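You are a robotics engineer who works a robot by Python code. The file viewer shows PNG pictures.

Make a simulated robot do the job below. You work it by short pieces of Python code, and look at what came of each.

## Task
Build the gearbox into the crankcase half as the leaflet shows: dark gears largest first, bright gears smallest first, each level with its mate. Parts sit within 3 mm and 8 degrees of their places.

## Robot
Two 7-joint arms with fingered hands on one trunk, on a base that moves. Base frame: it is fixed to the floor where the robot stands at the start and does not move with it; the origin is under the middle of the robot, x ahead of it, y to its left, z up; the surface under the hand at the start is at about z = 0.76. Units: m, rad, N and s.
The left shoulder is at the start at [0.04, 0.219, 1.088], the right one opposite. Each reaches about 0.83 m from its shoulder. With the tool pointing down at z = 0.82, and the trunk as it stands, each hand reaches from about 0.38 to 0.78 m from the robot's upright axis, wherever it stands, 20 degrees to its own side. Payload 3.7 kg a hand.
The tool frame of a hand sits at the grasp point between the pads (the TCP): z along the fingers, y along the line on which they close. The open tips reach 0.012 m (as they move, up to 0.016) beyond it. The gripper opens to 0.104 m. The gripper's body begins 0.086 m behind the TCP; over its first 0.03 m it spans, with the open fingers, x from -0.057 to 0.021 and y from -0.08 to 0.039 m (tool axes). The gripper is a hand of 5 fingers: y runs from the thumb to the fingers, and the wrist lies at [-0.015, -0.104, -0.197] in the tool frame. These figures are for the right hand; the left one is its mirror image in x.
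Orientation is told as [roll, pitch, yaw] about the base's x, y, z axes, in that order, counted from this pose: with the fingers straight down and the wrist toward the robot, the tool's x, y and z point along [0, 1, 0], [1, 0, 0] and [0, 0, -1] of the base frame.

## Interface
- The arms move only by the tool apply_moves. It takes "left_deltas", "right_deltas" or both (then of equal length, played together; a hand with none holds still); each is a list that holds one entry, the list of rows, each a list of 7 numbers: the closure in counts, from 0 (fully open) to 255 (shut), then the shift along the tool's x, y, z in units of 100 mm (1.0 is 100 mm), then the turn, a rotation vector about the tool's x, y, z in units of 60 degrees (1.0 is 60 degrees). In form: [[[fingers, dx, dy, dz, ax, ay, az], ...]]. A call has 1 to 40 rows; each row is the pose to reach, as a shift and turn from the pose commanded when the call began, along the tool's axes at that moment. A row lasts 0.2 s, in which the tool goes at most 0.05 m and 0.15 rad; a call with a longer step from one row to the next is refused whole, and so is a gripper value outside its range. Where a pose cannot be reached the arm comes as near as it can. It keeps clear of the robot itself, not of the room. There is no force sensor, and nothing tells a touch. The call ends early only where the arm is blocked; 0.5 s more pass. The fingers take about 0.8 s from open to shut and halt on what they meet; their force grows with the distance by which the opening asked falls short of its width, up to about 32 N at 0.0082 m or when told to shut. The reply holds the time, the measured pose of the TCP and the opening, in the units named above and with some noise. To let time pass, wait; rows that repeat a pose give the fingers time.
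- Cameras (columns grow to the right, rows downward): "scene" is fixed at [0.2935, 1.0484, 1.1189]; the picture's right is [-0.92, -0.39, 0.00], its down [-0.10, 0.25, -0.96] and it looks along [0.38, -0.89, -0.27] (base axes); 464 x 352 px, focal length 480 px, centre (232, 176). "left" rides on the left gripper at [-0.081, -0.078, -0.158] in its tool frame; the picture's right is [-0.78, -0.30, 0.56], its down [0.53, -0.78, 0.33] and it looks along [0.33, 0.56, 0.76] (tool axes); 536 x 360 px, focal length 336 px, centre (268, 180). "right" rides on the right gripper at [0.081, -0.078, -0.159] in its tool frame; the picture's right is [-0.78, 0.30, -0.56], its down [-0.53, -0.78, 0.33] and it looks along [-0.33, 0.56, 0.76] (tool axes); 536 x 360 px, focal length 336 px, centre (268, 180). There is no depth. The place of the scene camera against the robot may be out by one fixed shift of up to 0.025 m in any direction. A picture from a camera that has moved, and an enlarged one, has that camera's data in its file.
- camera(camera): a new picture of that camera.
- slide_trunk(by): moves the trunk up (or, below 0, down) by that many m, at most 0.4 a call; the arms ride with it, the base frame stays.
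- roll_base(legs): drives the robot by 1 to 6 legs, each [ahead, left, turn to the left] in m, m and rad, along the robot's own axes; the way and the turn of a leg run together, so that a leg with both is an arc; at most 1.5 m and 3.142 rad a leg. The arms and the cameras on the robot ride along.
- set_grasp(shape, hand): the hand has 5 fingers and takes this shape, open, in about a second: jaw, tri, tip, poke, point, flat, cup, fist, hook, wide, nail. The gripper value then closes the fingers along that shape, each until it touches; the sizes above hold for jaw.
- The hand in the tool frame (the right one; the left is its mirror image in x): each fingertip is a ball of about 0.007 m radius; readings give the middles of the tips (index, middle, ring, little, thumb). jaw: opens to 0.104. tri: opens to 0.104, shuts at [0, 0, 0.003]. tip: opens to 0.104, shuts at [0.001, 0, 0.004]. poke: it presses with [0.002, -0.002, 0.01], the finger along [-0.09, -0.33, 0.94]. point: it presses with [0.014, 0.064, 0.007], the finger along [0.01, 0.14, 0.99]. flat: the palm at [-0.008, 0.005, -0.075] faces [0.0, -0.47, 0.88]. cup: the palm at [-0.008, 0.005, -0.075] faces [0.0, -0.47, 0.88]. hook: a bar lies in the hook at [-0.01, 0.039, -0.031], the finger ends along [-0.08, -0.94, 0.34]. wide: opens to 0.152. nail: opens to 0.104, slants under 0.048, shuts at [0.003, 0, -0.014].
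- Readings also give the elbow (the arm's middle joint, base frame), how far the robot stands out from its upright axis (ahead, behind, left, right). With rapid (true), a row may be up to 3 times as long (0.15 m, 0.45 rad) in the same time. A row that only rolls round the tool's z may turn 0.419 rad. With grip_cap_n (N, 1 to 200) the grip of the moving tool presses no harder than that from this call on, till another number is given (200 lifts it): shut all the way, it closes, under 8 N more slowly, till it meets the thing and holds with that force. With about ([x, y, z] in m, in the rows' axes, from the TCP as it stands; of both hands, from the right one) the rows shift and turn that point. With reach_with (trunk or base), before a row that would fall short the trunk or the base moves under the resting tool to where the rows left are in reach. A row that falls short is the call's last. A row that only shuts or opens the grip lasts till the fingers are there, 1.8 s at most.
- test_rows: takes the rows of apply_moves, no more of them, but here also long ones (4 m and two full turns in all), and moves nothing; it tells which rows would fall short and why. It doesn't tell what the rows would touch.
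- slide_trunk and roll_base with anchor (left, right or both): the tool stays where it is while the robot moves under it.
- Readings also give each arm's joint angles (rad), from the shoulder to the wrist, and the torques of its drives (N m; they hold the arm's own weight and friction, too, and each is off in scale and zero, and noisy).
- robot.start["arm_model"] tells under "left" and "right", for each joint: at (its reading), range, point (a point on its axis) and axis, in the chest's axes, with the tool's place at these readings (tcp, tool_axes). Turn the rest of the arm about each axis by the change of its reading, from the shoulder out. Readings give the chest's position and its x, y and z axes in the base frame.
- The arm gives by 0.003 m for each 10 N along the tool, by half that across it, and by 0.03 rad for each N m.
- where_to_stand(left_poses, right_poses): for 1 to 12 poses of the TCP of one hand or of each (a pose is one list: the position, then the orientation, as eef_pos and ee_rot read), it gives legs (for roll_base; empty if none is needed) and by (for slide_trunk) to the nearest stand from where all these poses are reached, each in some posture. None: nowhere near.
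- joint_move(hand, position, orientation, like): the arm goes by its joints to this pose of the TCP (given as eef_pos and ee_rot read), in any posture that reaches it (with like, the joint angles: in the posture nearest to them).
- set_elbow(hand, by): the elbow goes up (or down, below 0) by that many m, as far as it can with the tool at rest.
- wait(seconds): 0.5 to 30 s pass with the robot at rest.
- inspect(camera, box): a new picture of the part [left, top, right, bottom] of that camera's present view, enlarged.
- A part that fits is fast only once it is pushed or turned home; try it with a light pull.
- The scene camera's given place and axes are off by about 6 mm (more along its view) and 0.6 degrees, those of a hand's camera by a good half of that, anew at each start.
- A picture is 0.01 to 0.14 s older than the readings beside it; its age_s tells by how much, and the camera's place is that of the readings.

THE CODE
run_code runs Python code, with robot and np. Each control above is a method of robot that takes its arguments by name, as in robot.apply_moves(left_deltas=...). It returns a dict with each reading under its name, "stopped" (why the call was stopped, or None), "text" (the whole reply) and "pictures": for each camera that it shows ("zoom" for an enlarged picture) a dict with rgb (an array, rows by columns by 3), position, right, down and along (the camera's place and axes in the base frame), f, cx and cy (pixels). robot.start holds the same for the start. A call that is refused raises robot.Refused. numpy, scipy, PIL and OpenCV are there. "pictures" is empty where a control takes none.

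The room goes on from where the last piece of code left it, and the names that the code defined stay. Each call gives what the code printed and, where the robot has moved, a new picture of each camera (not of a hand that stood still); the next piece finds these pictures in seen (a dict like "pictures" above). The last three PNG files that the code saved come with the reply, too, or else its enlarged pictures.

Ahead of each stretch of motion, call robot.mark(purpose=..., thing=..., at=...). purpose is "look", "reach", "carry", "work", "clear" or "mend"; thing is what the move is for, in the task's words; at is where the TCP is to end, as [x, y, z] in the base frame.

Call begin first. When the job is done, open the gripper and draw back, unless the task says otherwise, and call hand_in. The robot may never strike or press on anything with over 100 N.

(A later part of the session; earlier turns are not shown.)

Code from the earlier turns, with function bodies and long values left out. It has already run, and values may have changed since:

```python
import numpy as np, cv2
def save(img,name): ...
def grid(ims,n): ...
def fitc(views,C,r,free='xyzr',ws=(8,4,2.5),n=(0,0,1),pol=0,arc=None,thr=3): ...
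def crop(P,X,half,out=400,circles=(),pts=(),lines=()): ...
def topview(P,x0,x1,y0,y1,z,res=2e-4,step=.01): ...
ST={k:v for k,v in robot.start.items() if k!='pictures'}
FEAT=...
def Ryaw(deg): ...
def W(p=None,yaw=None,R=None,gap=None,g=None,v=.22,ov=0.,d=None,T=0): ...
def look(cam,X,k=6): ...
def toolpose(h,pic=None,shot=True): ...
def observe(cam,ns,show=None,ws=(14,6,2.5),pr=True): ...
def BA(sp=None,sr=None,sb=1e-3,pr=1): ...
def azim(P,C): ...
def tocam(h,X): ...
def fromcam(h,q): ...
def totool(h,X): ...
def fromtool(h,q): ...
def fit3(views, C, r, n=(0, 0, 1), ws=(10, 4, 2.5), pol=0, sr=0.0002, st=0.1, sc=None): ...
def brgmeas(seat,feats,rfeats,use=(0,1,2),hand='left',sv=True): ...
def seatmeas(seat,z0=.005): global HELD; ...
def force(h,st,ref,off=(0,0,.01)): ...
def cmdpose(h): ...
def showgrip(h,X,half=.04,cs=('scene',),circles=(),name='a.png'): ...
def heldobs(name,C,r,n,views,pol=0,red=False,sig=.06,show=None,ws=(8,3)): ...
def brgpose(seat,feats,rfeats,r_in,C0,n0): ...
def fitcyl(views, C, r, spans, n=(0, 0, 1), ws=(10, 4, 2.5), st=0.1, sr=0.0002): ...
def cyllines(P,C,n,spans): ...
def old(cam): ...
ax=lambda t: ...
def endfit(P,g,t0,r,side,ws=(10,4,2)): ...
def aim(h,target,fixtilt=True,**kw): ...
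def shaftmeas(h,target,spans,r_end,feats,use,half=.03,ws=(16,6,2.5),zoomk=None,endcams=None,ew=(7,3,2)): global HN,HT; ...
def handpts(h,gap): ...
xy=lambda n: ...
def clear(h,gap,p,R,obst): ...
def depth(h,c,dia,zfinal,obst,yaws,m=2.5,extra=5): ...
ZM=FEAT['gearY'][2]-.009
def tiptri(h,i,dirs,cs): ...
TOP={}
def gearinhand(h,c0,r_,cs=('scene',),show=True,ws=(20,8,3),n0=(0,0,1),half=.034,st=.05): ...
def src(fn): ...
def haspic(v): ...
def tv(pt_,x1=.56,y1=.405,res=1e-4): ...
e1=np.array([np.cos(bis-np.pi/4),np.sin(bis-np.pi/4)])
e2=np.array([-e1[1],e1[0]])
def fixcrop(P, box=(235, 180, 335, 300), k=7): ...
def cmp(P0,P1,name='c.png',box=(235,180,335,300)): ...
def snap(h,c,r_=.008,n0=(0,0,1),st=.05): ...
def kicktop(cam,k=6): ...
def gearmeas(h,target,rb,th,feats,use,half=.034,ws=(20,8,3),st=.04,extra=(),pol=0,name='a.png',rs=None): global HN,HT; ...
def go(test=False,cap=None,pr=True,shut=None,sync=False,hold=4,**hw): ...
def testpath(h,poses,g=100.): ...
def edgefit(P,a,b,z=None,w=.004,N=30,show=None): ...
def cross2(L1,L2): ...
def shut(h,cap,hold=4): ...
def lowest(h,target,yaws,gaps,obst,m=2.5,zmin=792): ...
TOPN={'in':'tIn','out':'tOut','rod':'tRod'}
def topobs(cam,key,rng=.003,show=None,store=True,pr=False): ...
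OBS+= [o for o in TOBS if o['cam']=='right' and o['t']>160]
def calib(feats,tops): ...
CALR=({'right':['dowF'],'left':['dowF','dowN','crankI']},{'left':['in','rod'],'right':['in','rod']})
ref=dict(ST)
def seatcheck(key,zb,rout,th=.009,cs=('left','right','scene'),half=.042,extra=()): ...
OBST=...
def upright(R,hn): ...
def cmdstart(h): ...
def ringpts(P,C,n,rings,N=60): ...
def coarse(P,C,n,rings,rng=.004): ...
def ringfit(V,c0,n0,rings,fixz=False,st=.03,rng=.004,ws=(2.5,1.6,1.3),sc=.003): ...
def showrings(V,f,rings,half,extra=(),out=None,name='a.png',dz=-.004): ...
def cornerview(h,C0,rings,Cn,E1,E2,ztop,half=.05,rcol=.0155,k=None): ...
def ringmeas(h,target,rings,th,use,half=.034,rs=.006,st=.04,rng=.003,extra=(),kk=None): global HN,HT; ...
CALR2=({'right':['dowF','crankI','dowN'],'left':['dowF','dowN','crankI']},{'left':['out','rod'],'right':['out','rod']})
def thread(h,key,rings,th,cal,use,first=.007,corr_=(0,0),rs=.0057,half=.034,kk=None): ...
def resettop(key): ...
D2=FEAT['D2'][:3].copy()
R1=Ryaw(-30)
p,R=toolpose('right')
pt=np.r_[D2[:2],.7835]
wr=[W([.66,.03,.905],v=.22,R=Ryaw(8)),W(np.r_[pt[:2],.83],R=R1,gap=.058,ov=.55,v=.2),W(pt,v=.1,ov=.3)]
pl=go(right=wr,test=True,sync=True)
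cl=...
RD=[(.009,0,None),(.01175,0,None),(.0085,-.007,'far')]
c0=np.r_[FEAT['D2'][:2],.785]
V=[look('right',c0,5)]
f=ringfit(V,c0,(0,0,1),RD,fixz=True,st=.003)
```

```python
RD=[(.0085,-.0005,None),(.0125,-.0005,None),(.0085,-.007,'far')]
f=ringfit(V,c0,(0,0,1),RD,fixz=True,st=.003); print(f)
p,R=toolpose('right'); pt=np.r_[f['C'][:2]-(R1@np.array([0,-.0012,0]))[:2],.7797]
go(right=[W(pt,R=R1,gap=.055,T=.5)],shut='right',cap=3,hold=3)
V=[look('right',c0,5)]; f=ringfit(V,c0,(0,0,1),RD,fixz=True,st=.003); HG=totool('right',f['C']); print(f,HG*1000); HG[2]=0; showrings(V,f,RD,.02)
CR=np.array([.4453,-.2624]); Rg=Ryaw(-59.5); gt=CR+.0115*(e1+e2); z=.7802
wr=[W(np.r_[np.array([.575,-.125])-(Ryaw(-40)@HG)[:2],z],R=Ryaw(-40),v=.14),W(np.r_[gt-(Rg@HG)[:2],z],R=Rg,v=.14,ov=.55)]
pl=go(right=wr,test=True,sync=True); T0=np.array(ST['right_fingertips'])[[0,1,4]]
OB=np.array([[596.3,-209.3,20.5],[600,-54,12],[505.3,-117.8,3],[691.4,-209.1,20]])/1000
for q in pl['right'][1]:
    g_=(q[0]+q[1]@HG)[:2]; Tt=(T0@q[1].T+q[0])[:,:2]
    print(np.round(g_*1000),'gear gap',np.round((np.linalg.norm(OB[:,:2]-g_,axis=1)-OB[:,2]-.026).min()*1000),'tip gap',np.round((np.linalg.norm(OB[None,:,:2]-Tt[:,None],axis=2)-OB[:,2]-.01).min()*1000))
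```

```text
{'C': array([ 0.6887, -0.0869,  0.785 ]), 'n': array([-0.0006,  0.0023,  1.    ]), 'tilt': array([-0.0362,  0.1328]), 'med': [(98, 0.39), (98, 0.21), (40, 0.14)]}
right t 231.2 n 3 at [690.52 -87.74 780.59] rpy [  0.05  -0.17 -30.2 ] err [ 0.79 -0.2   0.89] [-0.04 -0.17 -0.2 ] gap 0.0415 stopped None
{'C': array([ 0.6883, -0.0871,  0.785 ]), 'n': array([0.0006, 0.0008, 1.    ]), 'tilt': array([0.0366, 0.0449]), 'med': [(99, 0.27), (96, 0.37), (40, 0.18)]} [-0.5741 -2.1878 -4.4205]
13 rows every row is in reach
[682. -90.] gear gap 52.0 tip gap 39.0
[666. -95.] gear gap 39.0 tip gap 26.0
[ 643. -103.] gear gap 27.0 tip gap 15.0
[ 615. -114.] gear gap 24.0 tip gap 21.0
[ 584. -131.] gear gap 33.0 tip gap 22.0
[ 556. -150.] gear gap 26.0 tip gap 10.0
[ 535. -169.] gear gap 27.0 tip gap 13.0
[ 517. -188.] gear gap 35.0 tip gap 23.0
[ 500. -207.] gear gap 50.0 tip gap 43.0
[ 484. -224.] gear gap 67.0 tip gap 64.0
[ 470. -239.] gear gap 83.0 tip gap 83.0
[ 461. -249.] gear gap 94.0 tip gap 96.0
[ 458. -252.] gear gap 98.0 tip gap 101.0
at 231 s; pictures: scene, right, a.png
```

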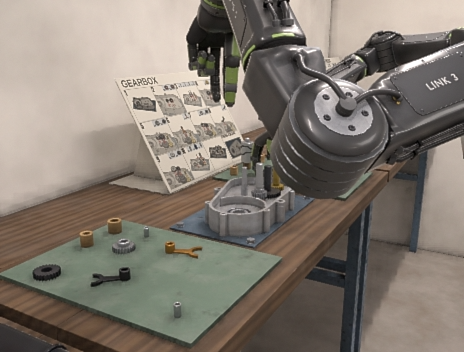

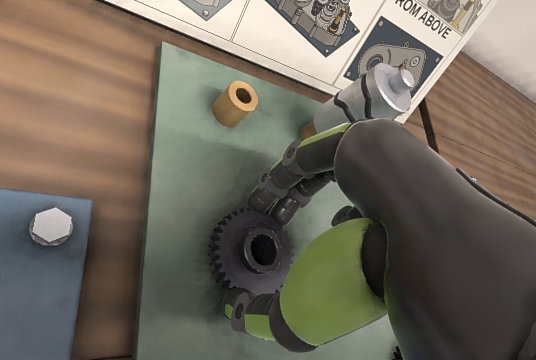

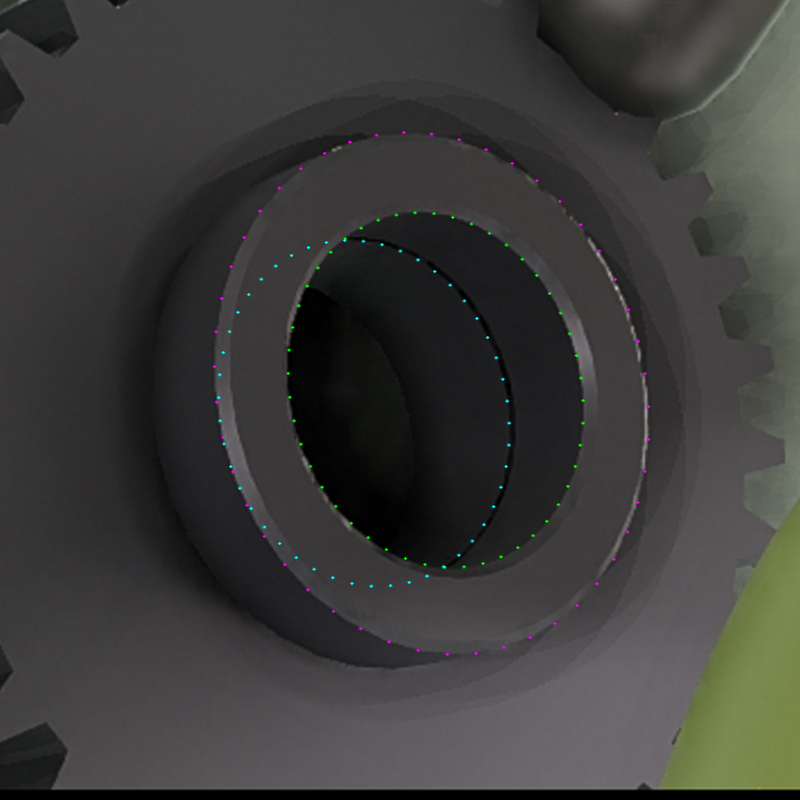

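```python
robot.mark(purpose='carry',thing='second dark gear',at=[float(x) for x in wr[-1]['p']])
go(right=wr,sync=True)
def edgesR():
    global CRm
    Pz=look('right',[.47,-.25,ZM],1.6)
    L1=edgefit(Pz,CR+e1*.048,CR+e1*.085,w=.004,N=15); L2=edgefit(Pz,CR+e2*.066,CR+e2*.05,w=.004,N=15)
    CRm=cross2((L1[0],e1),(L2[0],e2)); print('corner seen at',np.round(CRm*1000,1)); return CRm
observe('right',['D3'],ws=(20,8,3)); BA(pr=0)
gc,Pg=cornerview('right',fromtool('right',HG),RD,edgesR(),e1,e2,.785,rcol=.0235,half=.06)
```

```text
right t 234.3 n 13 at [ 459.1  -256.17  782.8 ] rpy [ -0.12   0.14 -59.34] err [-0.44 -2.41  2.6 ] [0.07 0.17 0.16] gap 0.0417 stopped None
right D3 ok [ 0.2 -1.1] dr -0.17 med 0.26 [89]
  edge off -0.49 slope 0.17 deg med 0.02 n 15
  edge off -0.92 slope -0.12 deg med 0.02 n 15
corner seen at [ 444.3 -262.8]
gear [ 456.58 -254.4   785.  ] [(93, 0.51), (93, 0.24), (40, 0.19)] tilt [-1.   1.2] inside [11.3  9.6] in hand [-1.63 -2.16 -2.44] tips inside [[36.5, -7.2], [22.9, -19.0], [-4.9, 33.4]]
at 234 s; pictures: scene, right, a.png
```

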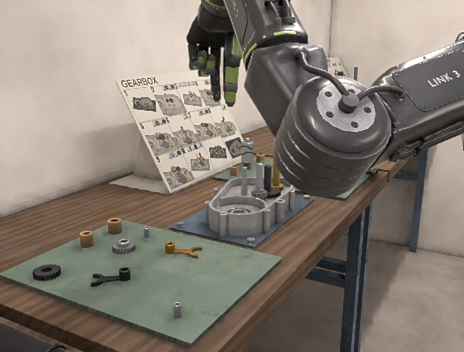

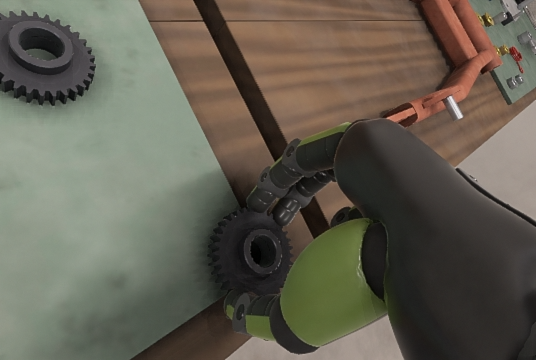

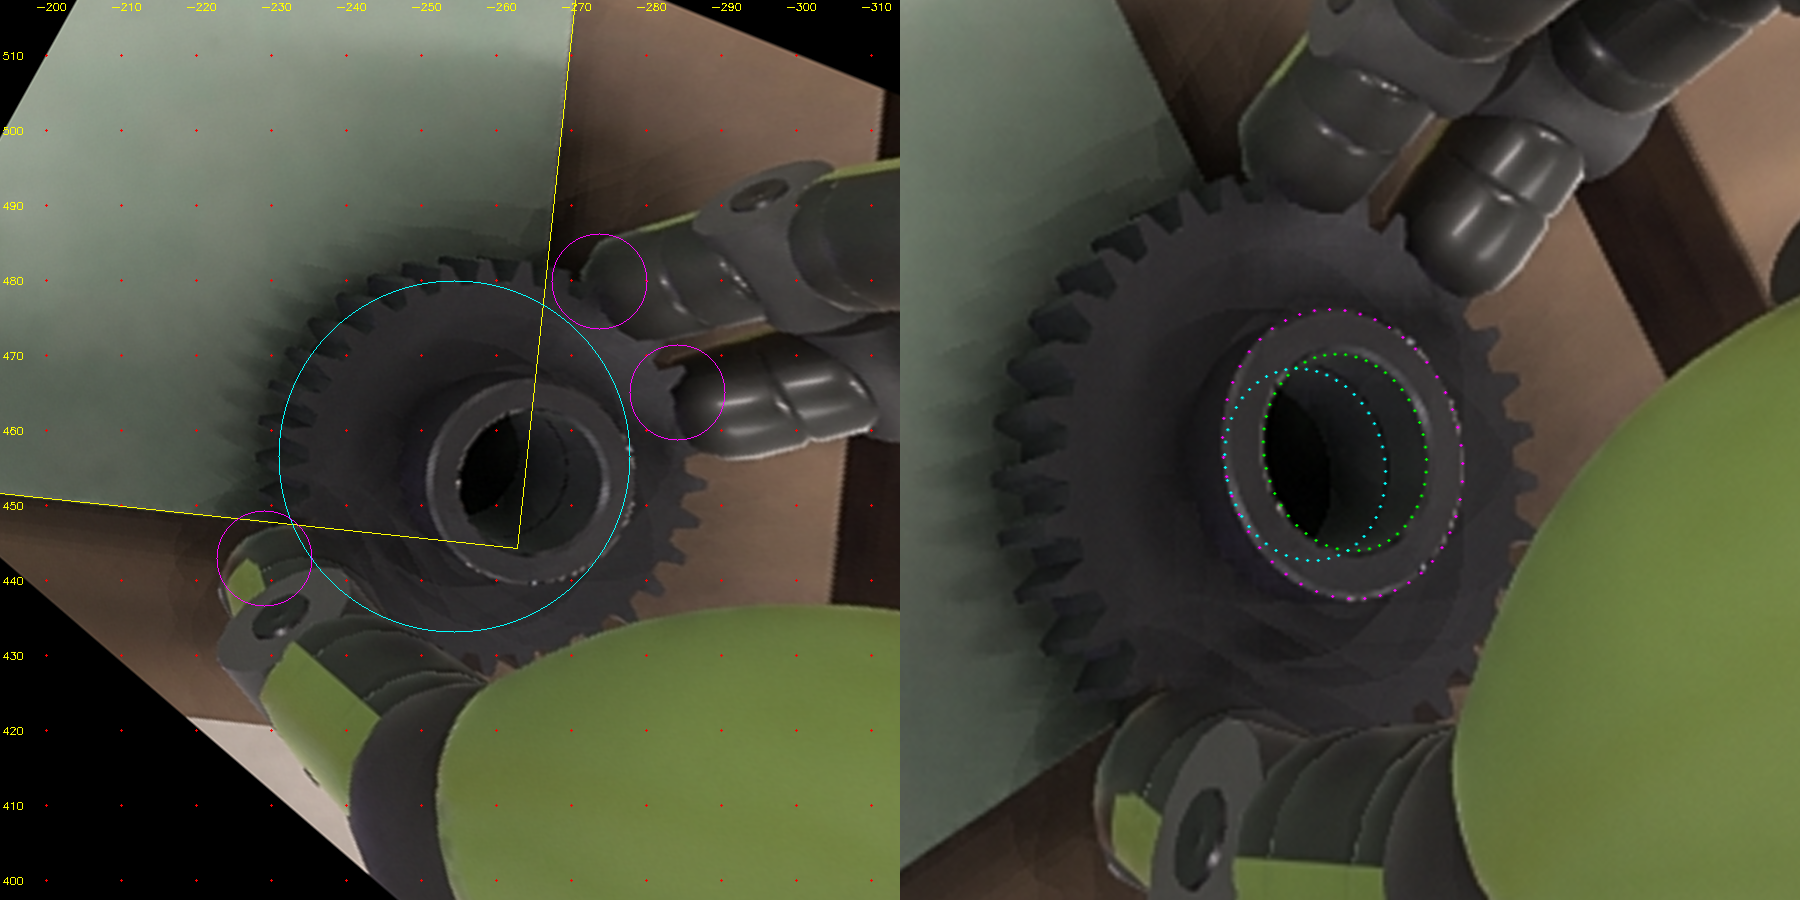

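```python
p,R=toolpose('right'); d=np.r_[-.0012*e1,-.002]
robot.mark(purpose='reach',thing='second dark gear',at=[float(p[0]-.002),float(p[1]),.777])
go(right=[W(d=d,T=.4),W(gap=.053,T=.4),W(d=np.r_[(Rg@np.array([-.0008,-.0005,0]))[:2],-.0036],T=.4,ov=.3)])
observe('right',['D3'],ws=(20,8,3)); BA(pr=0)
gc,Pg=cornerview('right',gc+[-.001,.001,0],RD,edgesR(),e1,e2,.785,rcol=.0235,half=.06)
```

```text
right t 236.8 n 6 at [ 457.38 -253.87  775.48] rpy [ -0.03   0.07 -59.25] err [ 0.45  1.41 -1.48] [-0.03 -0.12  0.08] gap 0.0528 stopped None
right D3 ok [-0.38  0.6 ] dr -0.14 med 0.20 [101]
  edge off -0.00 slope 0.00 deg med 0.05 n 15
  edge off -0.03 slope -0.20 deg med 0.01 n 15
corner seen at [ 445.3 -262.4]
gear [ 456.99 -253.65  785.  ] [(93, 0.21), (98, 0.26), (40, 0.13)] tilt [-0.  -0.1] inside [10.7  9.9] in hand [-0.14 -0.76 -9.24] tips inside [[38.8, -12.1], [24.7, -21.9], [-9.5, 37.3]]
at 237 s; pictures: scene, right, a.png
```

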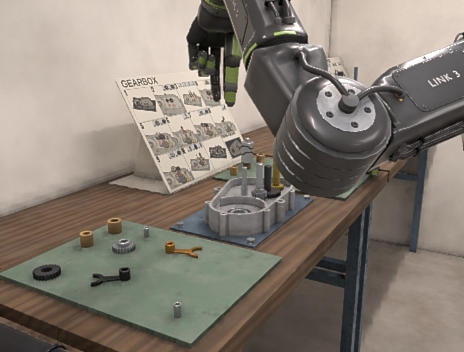

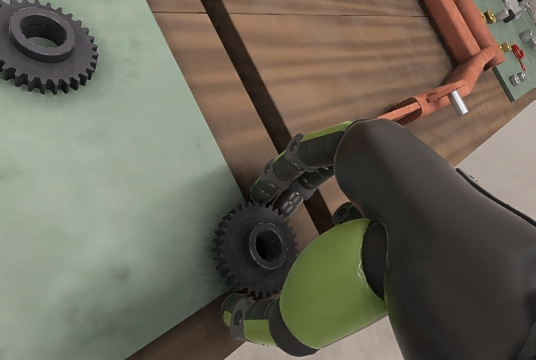

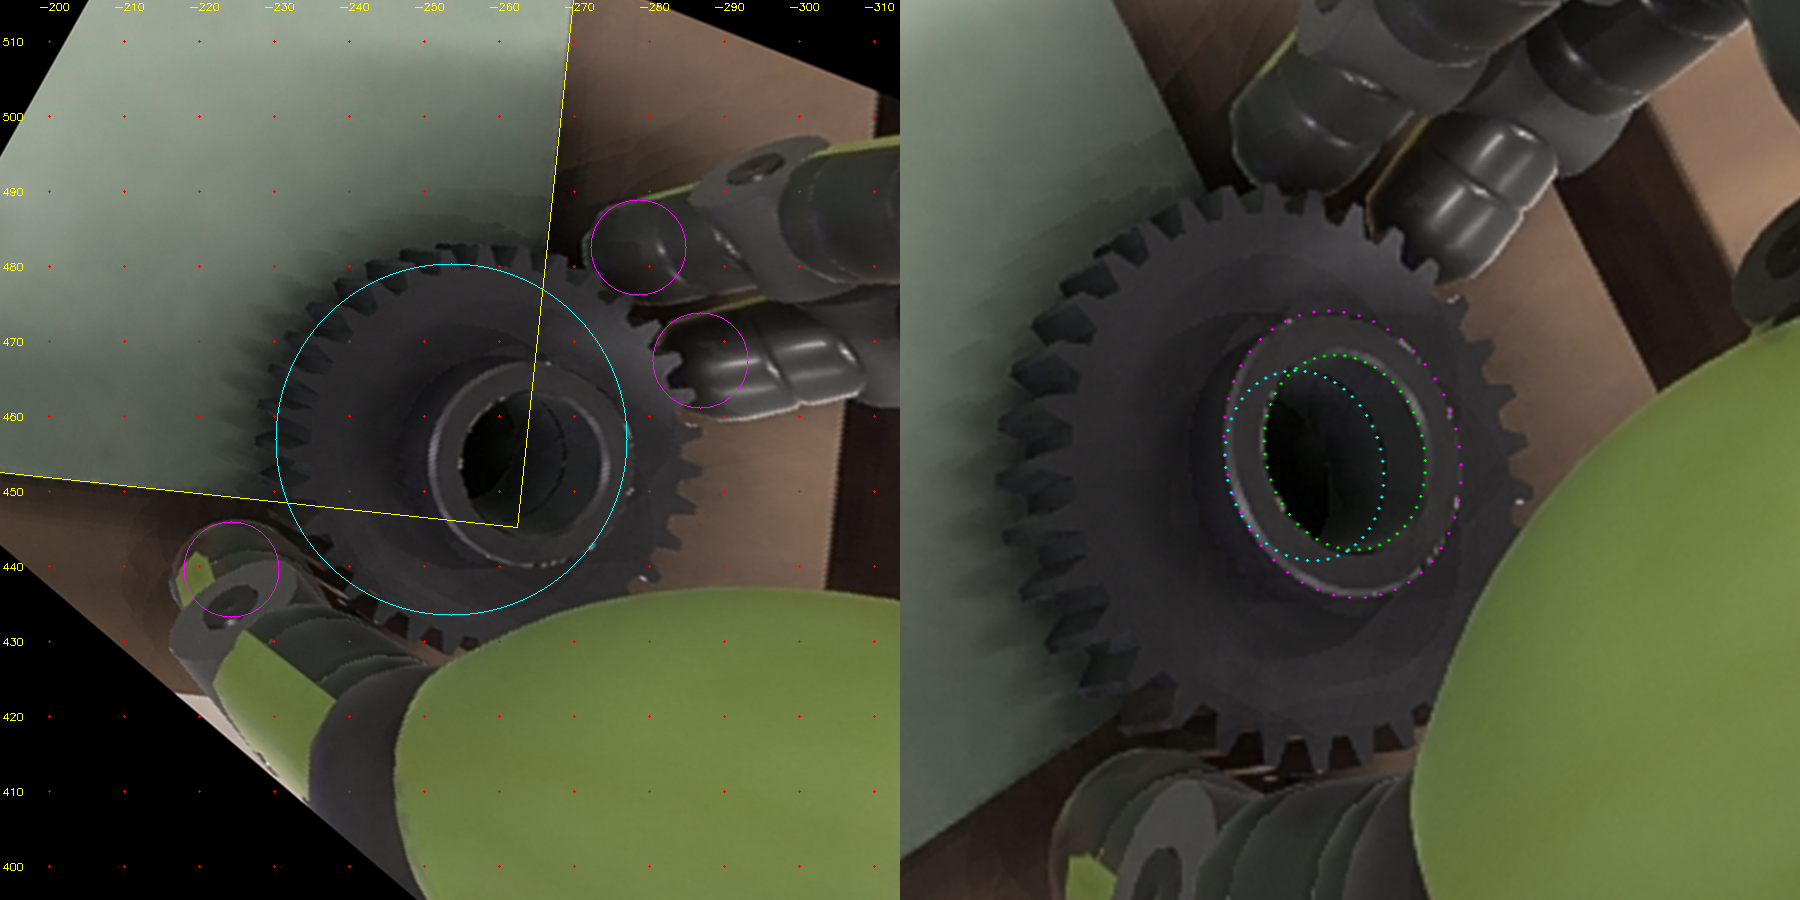

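```python
shut('right',10,4)
V=[look('right',gc,4)]; f=ringfit(V,gc,(0,0,1),RD,st=.02); print(f, 'in hand',totool('right',f['C'])*1000,(np.array(ST['right_fingertips'])[[0,1,4]]*1000).round(1).tolist())
HT=totool('right',f['C']-f['n']*.016); HN=toolpose('right')[1].T@f['n']
OBST+=[(625.0,150.6,13.7,810.5),(625.0,150.6,10.5,817.5)]
lowest('right',TOP['out'],range(-50,11,5),(40,49),OBST)
V=showgrip('right',f['C'],.045,cs=(),circles=[(f['C'],.0085,f['n'])])
```

```text
t 238.7 gap 0.0425 None
{'C': array([ 0.4566, -0.2538,  0.7845]), 'n': array([-0.0005, -0.0034,  1.    ]), 'tilt': array([-0.0282, -0.1964]), 'med': [(96, 0.24), (94, 0.16), (40, 0.1)]} in hand [-0.5318 -0.4959 -9.3802] [[8.6, 27.0, 4.1], [-8.8, 28.2, 4.3], [-0.4, -28.8, 2.5]]
right -50:844 -45:844 -40:843 -35:842 -30:840 -25:838 -20:838 -15:839 -10:839 -5:840 0:847 5:849 10:849
at 239 s; pictures: scene, right, a.png
```

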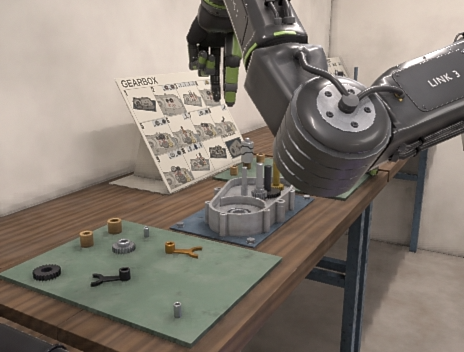

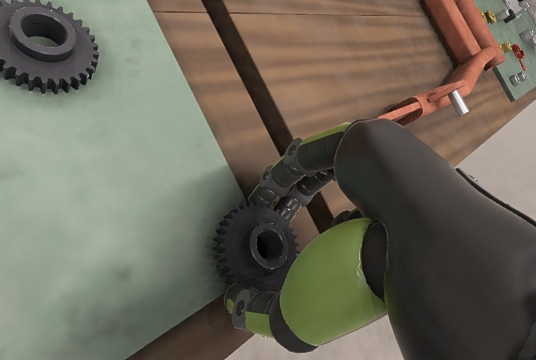

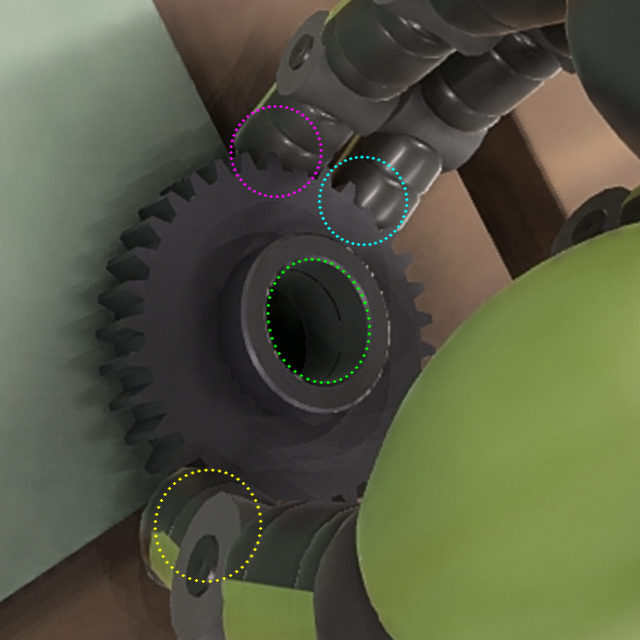

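```python
def retop(keys,obs,feats):
    observe(obs,feats,ws=(20,8,3),pr=False)
    for k in('in','out','rod'):
        for c in(obs,'scene'): topobs(c,k)
    for k in keys: resettop(k)
    BA(pr=0)
    for k in keys: TOP[k]=FEAT[TOPN[k]][:3].copy(); print(k,TOP[k]*1000,[(o['cam']) for o in OBS if o['n']==TOPN[k]])
retop(['out','in'],'left',['dowF','dowN','crankI'])
Rp=upright(Ryaw(-20),HN); pt=TOP['out']+[0,0,.008]-Rp@HT
wr=[W(d=[.002,.002,.016],T=.5),W([.575,-.13,.83],R=Ryaw(-45),v=.2,ov=.45),W([.605,-.03,.90],R=Ryaw(-32),v=.2,ov=.7),W(np.r_[pt[:2],.90],R=Rp,ov=.65,v=.2),W(pt,v=.07,ov=.1,T=.5)]
pl=go(right=wr,test=True,sync=True); print(np.round([q[0]*1000 for q in pl['right'][1]]).tolist()); print([round(clear('right',42,q[0]*1000,q[1],OBST+[(596.3,-209.3,23,785),(600,-54,12,793)])) for q in pl['right'][1]])
```

```text
out [620.5694 110.6809 856.4541] ['left', 'scene']
in [624.8644 150.9349 870.5749] ['left', 'scene']
22 rows every row is in reach
[[458.0, -254.0, 778.0], [459.0, -253.0, 784.0], [462.0, -250.0, 791.0], [471.0, -241.0, 795.0], [483.0, -227.0, 800.0], [499.0, -211.0, 805.0], [516.0, -193.0, 810.0], [535.0, -169.0, 820.0], [555.0, -139.0, 835.0], [574.0, -105.0, 852.0], [590.0, -64.0, 869.0], [602.0, -22.0, 884.0], [609.0, 17.0, 895.0], [614.0, 50.0, 900.0], [617.0, 75.0, 900.0], [619.0, 95.0, 900.0], [621.0, 108.0, 900.0], [621.0, 111.0, 898.0], [621.0, 111.0, 891.0], [621.0, 111.0, 882.0], [621.0, 111.0, 874.0], [621.0, 111.0, 871.0]]
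[102, 101, 97, 85, 68, 49, 33, 30, 47, 64, 67, 66, 36, 23, 23, 25, 31, 32, 28, 21, 16, 14]
at 239 s; pictures: scene, 1406_zoom.png, 1407_zoom.png, 1408_zoom.png
```

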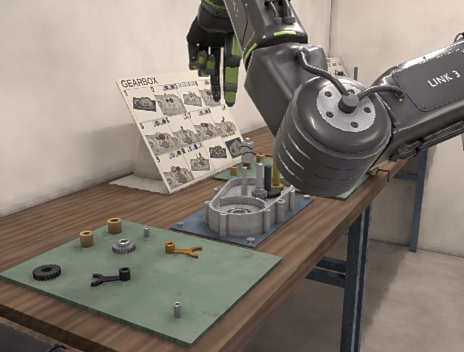

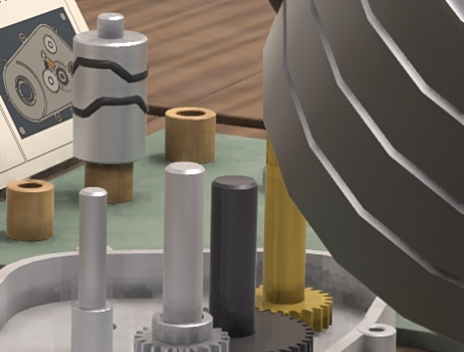

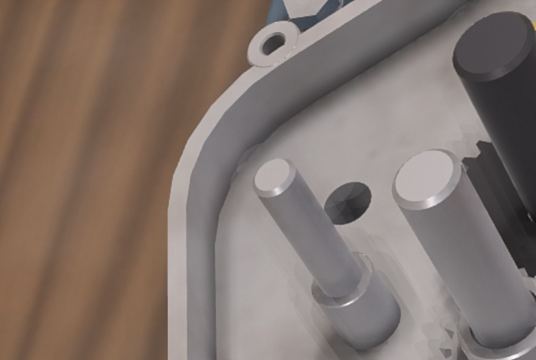

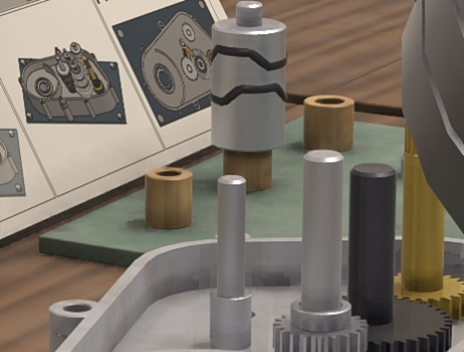

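```python
TOP['out']=np.array([.6205,.11095,.8567])
robot.mark(purpose='carry',thing='second dark gear',at=[float(x) for x in pt])
go(right=wr,sync=True)
calib(*CALR)
f,V=ringmeas('right',TOP['out'],RD,.016,['right','left'],rs=.0072,half=.04,kk=3.2)
```

```text
right t 244.1 n 22 at [621.6  113.6  870.14] rpy [ -0.3   -0.06 -20.19] err [ 0.38  2.62 -0.94] [-0.11  0.05 -0.19] gap 0.0402 stopped None
   used [('r', 'dowF'), ('l', 'dowF'), ('l', 'dowN'), ('l', 'crankI'), ('l', 'tIn'), ('l', 'tRod'), ('r', 'tIn'), ('r', 'tRod')]
underside-target [-0.17  1.78  5.33] tilt [-0.04  1.16] [(93, 0.31), (93, 0.42), (40, 0.23), (94, 0.34), (89, 0.27), (38, 0.13)] in hand [-1.27 -0.65  7.79] was [-0.48 -0.52  6.62]
at 244 s; pictures: scene, right, a.png
```

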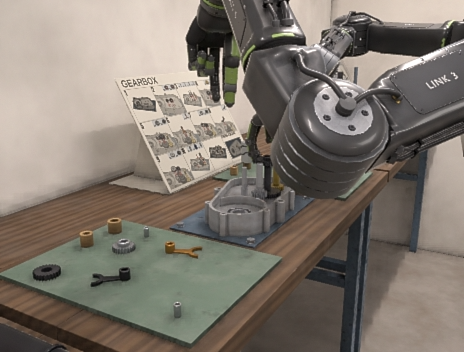

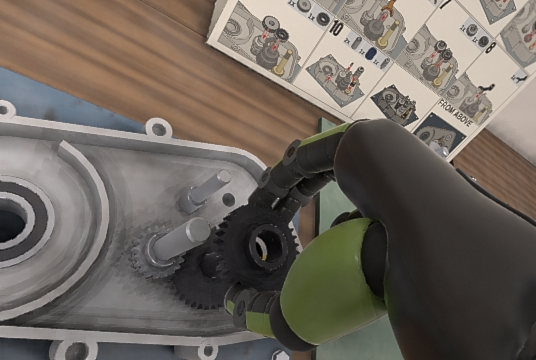

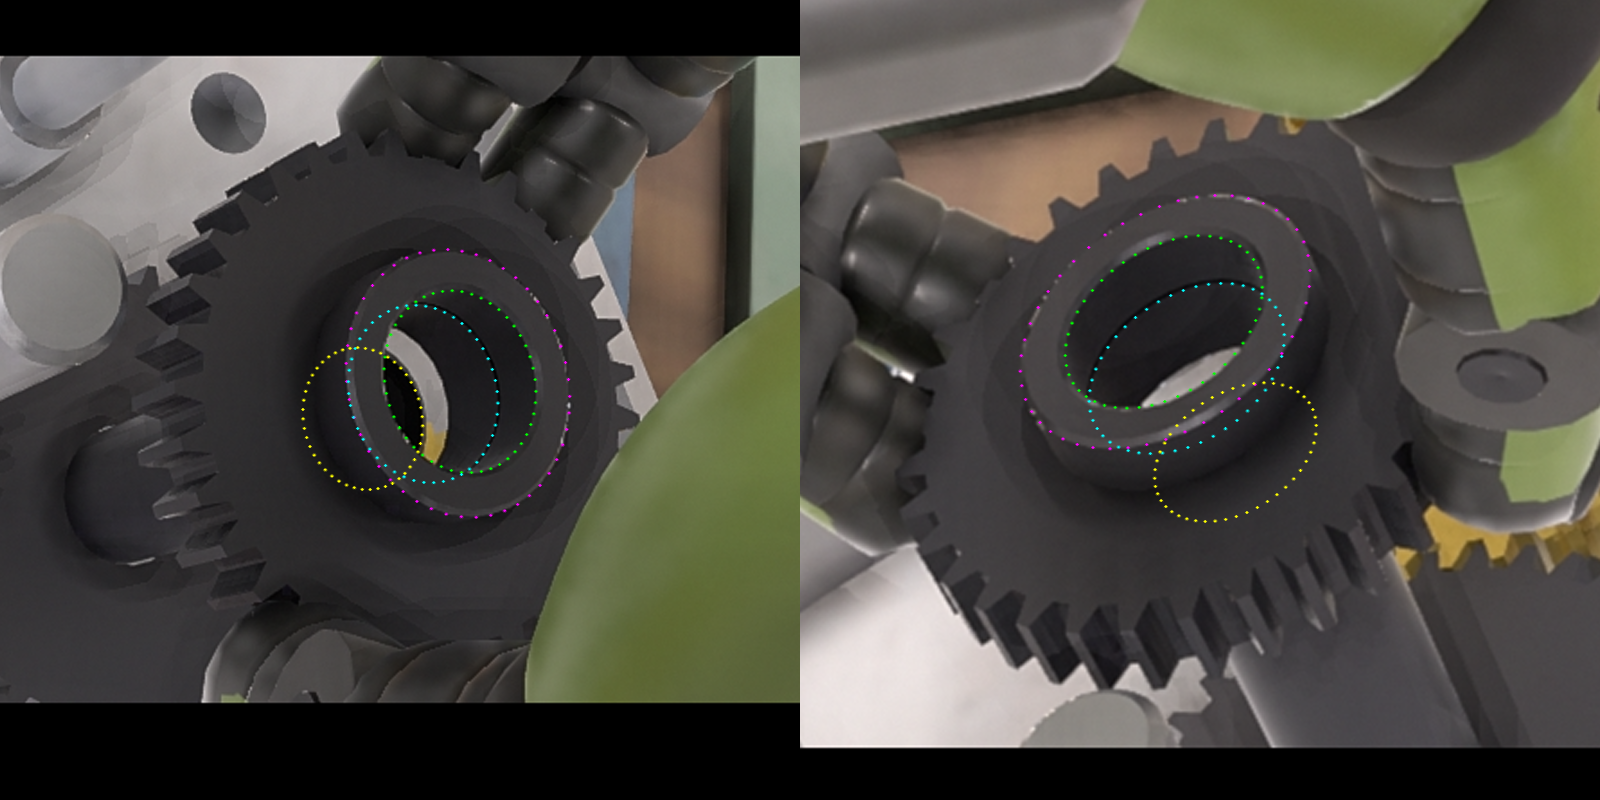

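```python
w=aim('right',TOP['out']+[0,0,.002],T=.5)
go(right=[w]); calib(*CALR)
f,V=ringmeas('right',TOP['out'],RD,.016,['right','left'],rs=.0072,half=.04,kk=3.2); b=f['C']-f['n']*.016-TOP['out']
if np.linalg.norm(b[:2])<.0009 and b[2]>0:
    f,b,ok=thread('right','out',RD,.016,CALR,['right','left'],first=b[2]+.005,corr_=-b[:2],rs=.0072,half=.04,kk=3.2); print(ok)
```

```text
right t 245.0 n 3 at [622.06 111.05 867.89] rpy [  0.85   0.33 -20.2 ] err [ 0.49 -0.75  1.39] [ 0.04 -0.07 -0.01] gap 0.0402 stopped None
   used [('r', 'dowF'), ('l', 'dowF'), ('l', 'dowN'), ('l', 'crankI'), ('l', 'tIn'), ('l', 'tRod'), ('r', 'tIn'), ('r', 'tRod')]
underside-target [-0.05 -0.35  3.78] tilt [ 0.21 -0.09] [(92, 0.32), (96, 0.49), (40, 0.34), (95, 0.23), (95, 0.2), (39, 0.13)] in hand [-0.82 -1.14  6.88] was [-1.27 -0.65  7.79]
right t 246.0 n 3 at [623.06 111.28 858.57] rpy [  0.87   0.25 -20.27] err [ 1.2   0.06 -0.01] [-0.   -0.09 -0.07] gap 0.0403 stopped None
   used [('r', 'dowF'), ('l', 'dowF'), ('l', 'dowN'), ('l', 'crankI'), ('l', 'tIn'), ('l', 'tRod'), ('r', 'tIn'), ('r', 'tRod')]
underside-target [-0.29 -0.6  -5.83] tilt [ 0.14 -0.42] [(98, 0.19), (90, 0.32), (32, 0.25), (95, 0.23), (90, 0.21), (33, 0.16)] in hand [-0.82 -1.06  7.05] was [-0.82 -1.14  6.88]
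force [-0.3  0.2 -0.3]
True
at 246 s; pictures: scene, right, a.png
```

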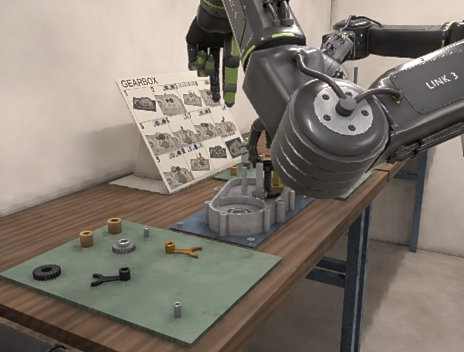

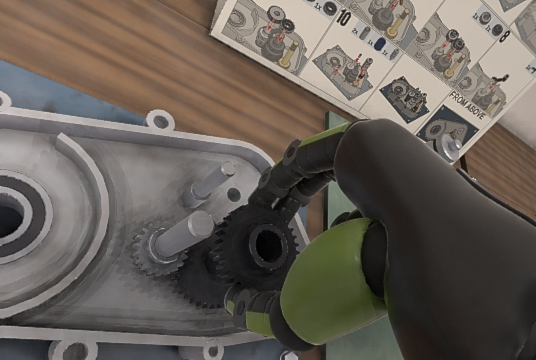

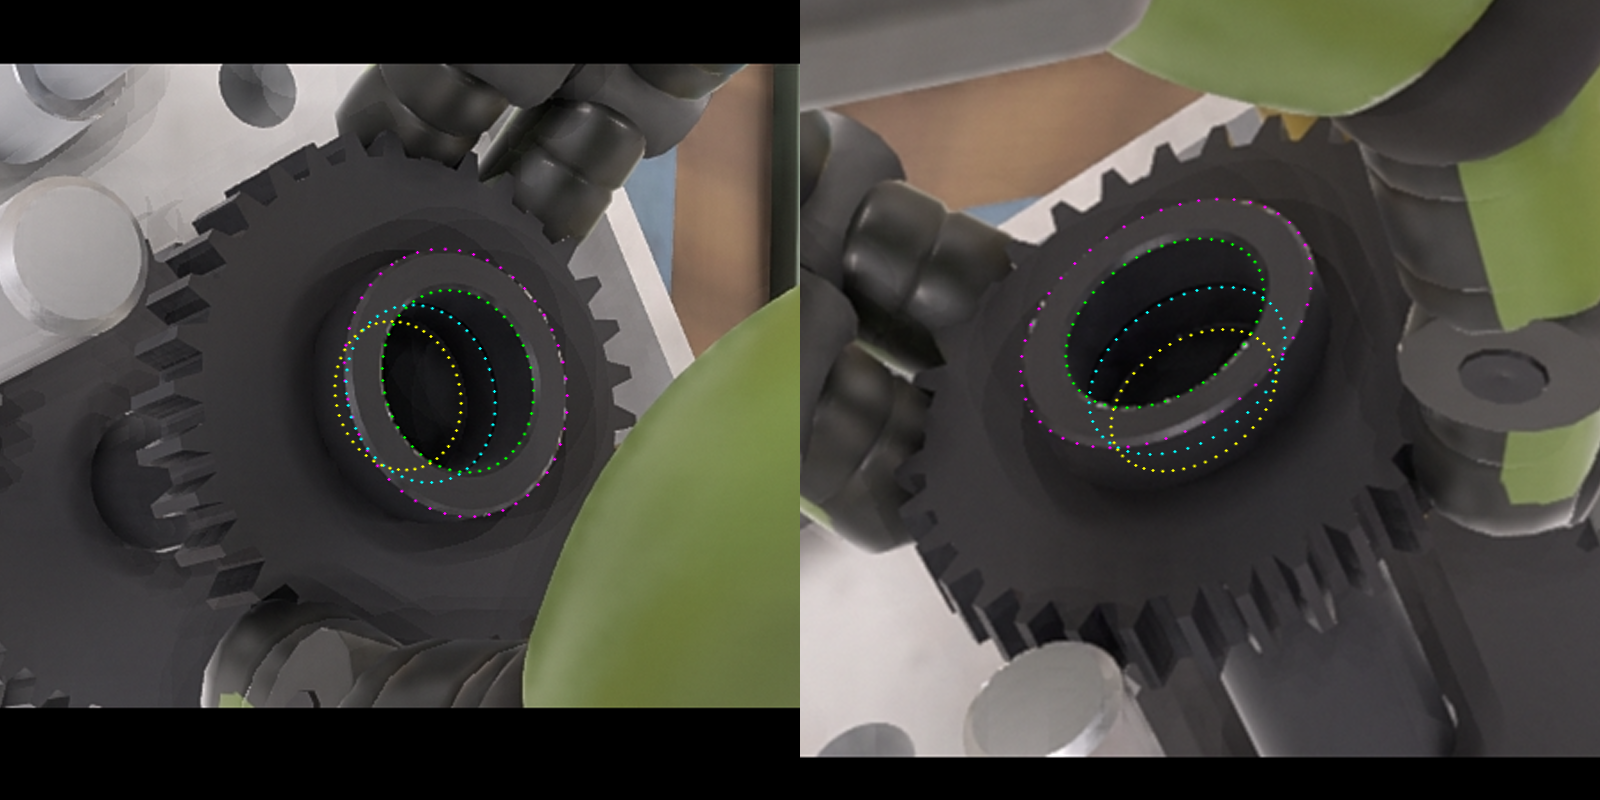

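```python
p,R=toolpose('right')
robot.mark(purpose='carry',thing='second dark gear',at=[float(x) for x in p-[0,0,.013]])
go(right=[W(d=[.0002,.0003,-.013],T=.6)])
robot.mark(purpose='clear',thing='second dark gear',at=[float(p[0]),float(p[1]),.895])
go(right=[W(gap=.050,T=.5),W(d=[0,0,.05],v=.14)])
calib({'right':['dowF'],'left':['dowF','dowN','crankI']},{'left':['in','rod','out'],'right':['in','rod','out']}); resettop('out'); BA(pr=0); TOP['out']=FEAT['tOut'][:3].copy(); print(TOP['out'])
V=seatcheck('out',.8015,.026,extra=[(np.r_[TOP['out'][:2],.817],.0125)])
```

```text
right t 246.9 n 3 at [621.89 111.41 845.01] rpy [  0.76   0.41 -20.29] err [0.21 0.47 0.09] [-0.05  0.18 -0.01] gap 0.0403 stopped None
right t 249.2 n 6 at [622.09 111.72 895.42] rpy [  0.71   0.3  -20.26] err [0.19 0.31 0.4 ] [-0.08 -0.09  0.03] gap 0.0497 stopped None
   used [('r', 'dowF'), ('l', 'dowF'), ('l', 'dowN'), ('l', 'crankI'), ('l', 'tIn'), ('l', 'tRod'), ('l', 'tOut'), ('r', 'tIn'), ('r', 'tRod'), ('r', 'tOut')]
[0.6205 0.1106 0.8566]
at 249 s; pictures: scene, right, a.png
```

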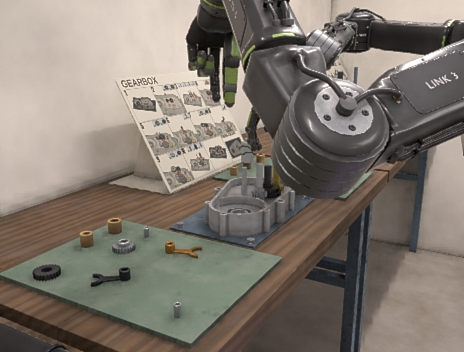

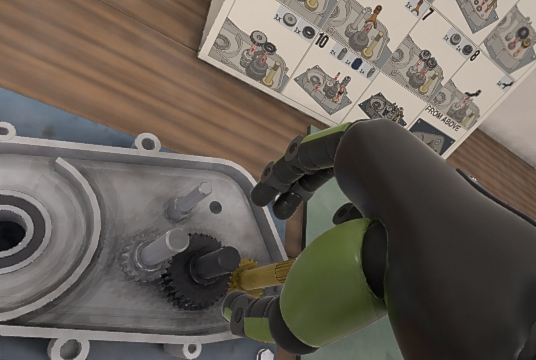

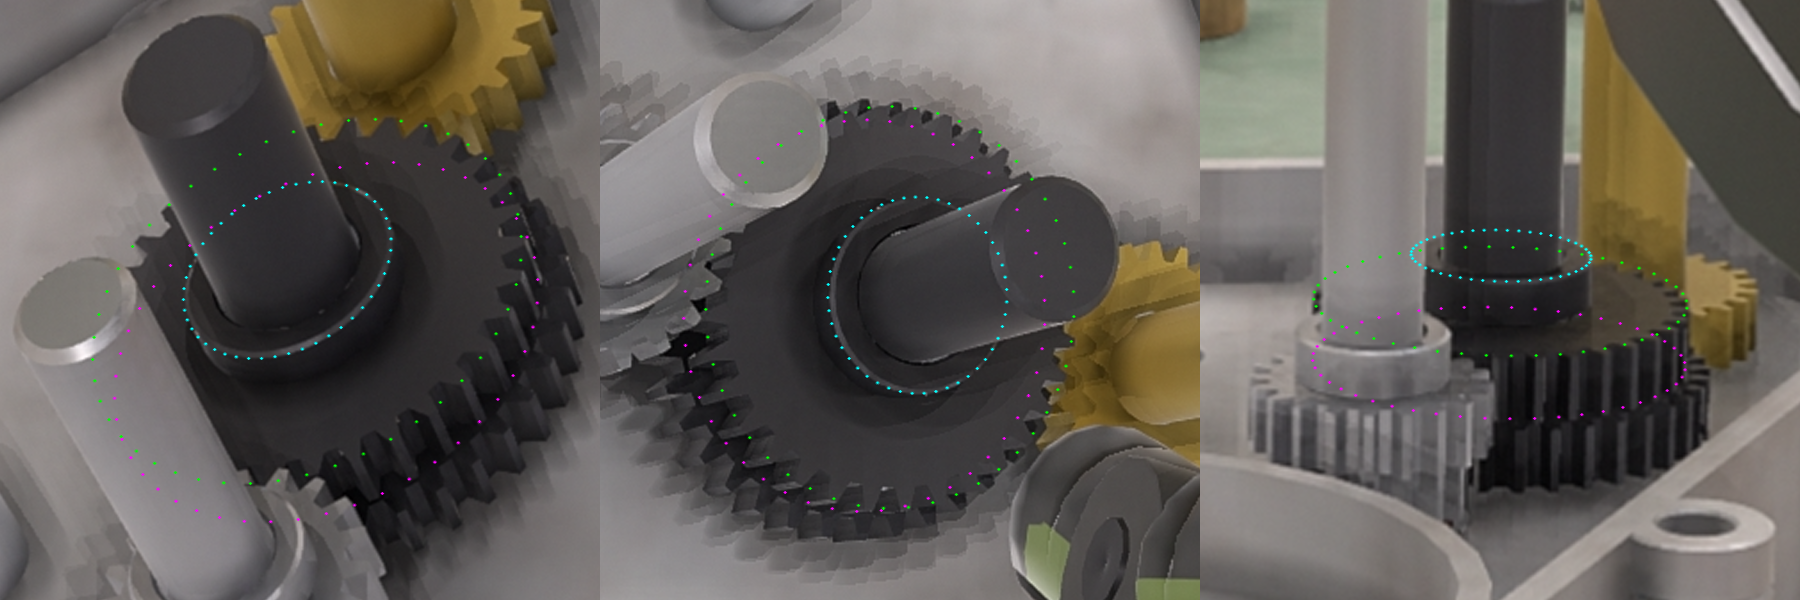

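```python
observe('left',['forkO','dowel1'],ws=(20,8,3)); observe('scene',['forkO','forkB']); BA(pr=0)
FO=FEAT['forkO'][:3]; print(FO*1000,FEAT['forkO'][3])
Pl=look('left',[.665,.40,.774],4.5); Ps=look('scene',[.665,.40,.774],6)
save(grid([topview(Pl,.62,.71,.36,.44,.7735,res=1e-4),crop(Ps,[.665,.40,.775],.05,900)],2),'a.png')
Pk=look('right',[.86,.0,.9],2.2)
```

```text
left forkO ok [-0.01 -0.16] dr 0.07 med 0.17 [107]
left dowel1 ok [ 0.07 -0.03] dr 0.10 med 0.13 [120]
scene forkO ok [0.   0.04] dr -0.12 med 0.29 [120]
scene forkB ok [0.   0.05] dr -0.08 med 0.28 [120]
[690.6622 405.8678 784.3794] 0.005121233018777794
at 249 s; pictures: a.png
```

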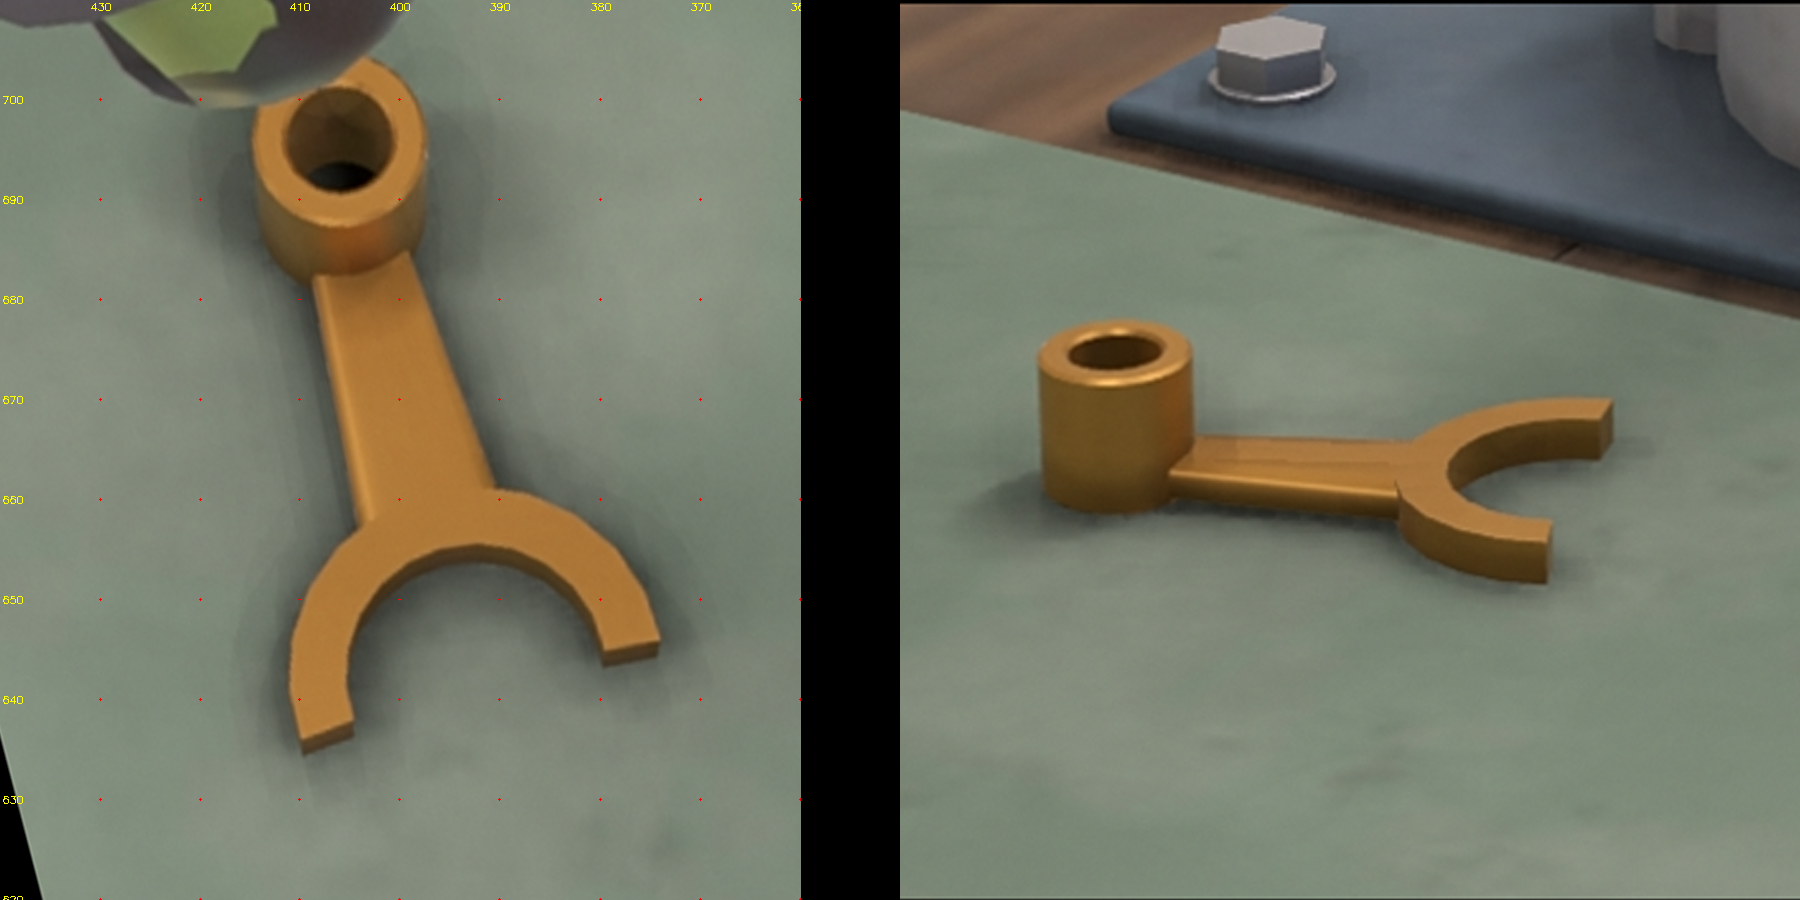

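```python
c0=np.array([.6423,.3922,.774])
gi=fitc([Pl,Ps],c0,.0131,free='xyzr',ws=(6,3,1.5),arc=(15-80,15+80)); print(gi['C']*1000,gi['r']*1000,gi['med'],gi['inl'])
go_=fitc([Pl,Ps],gi['C'],.0188,free='r',ws=(6,3,1.5),arc=(15-80,15+80)); print(go_['r']*1000,go_['med'],go_['inl'])
gh=fitc([Pl,Ps],FO,.0085,free='zr',ws=(4,2,1.5)); print(gh['C']*1000,gh['r']*1000,gh['med'])
d=gi['C']-FO; print('length',np.linalg.norm(d[:2])*1000,'heading',np.degrees(np.arctan2(d[1],d[0])),'dz',d[2]*1000)
d2=TOP['out']-TOP['rod']; print(np.linalg.norm(d2[:2]),np.degrees(np.arctan2(d2[1],d2[0]))); d2=TOP['in']-TOP['rod']; print(np.linalg.norm(d2[:2]),np.degrees(np.arctan2(d2[1],d2[0])))
save(grid([crop(P_,[.665,.40,.775],.045,900,[(gi['C'],gi['r']),(gi['C'],go_['r']),(FO,.0051),(gh['C'],gh['r'])]) for P_ in(Pl,Ps)],2),'a.png')
```

```text
[642.4743 392.3579 773.6934] 12.973169538953714 0.11332553396935605 [120, 120]
18.654696276370796 0.1423327550738569 [95, 93]
[690.6622 405.8678 784.2325] 8.409287346410146 0.21546894057376934
length 50.0459296684243 heading -164.33869286886824 dz -10.685974387087738
0.04997359801891514 -157.47005106932085
0.046856947933661644 153.15868893184987
at 249 s; pictures: a.png
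```

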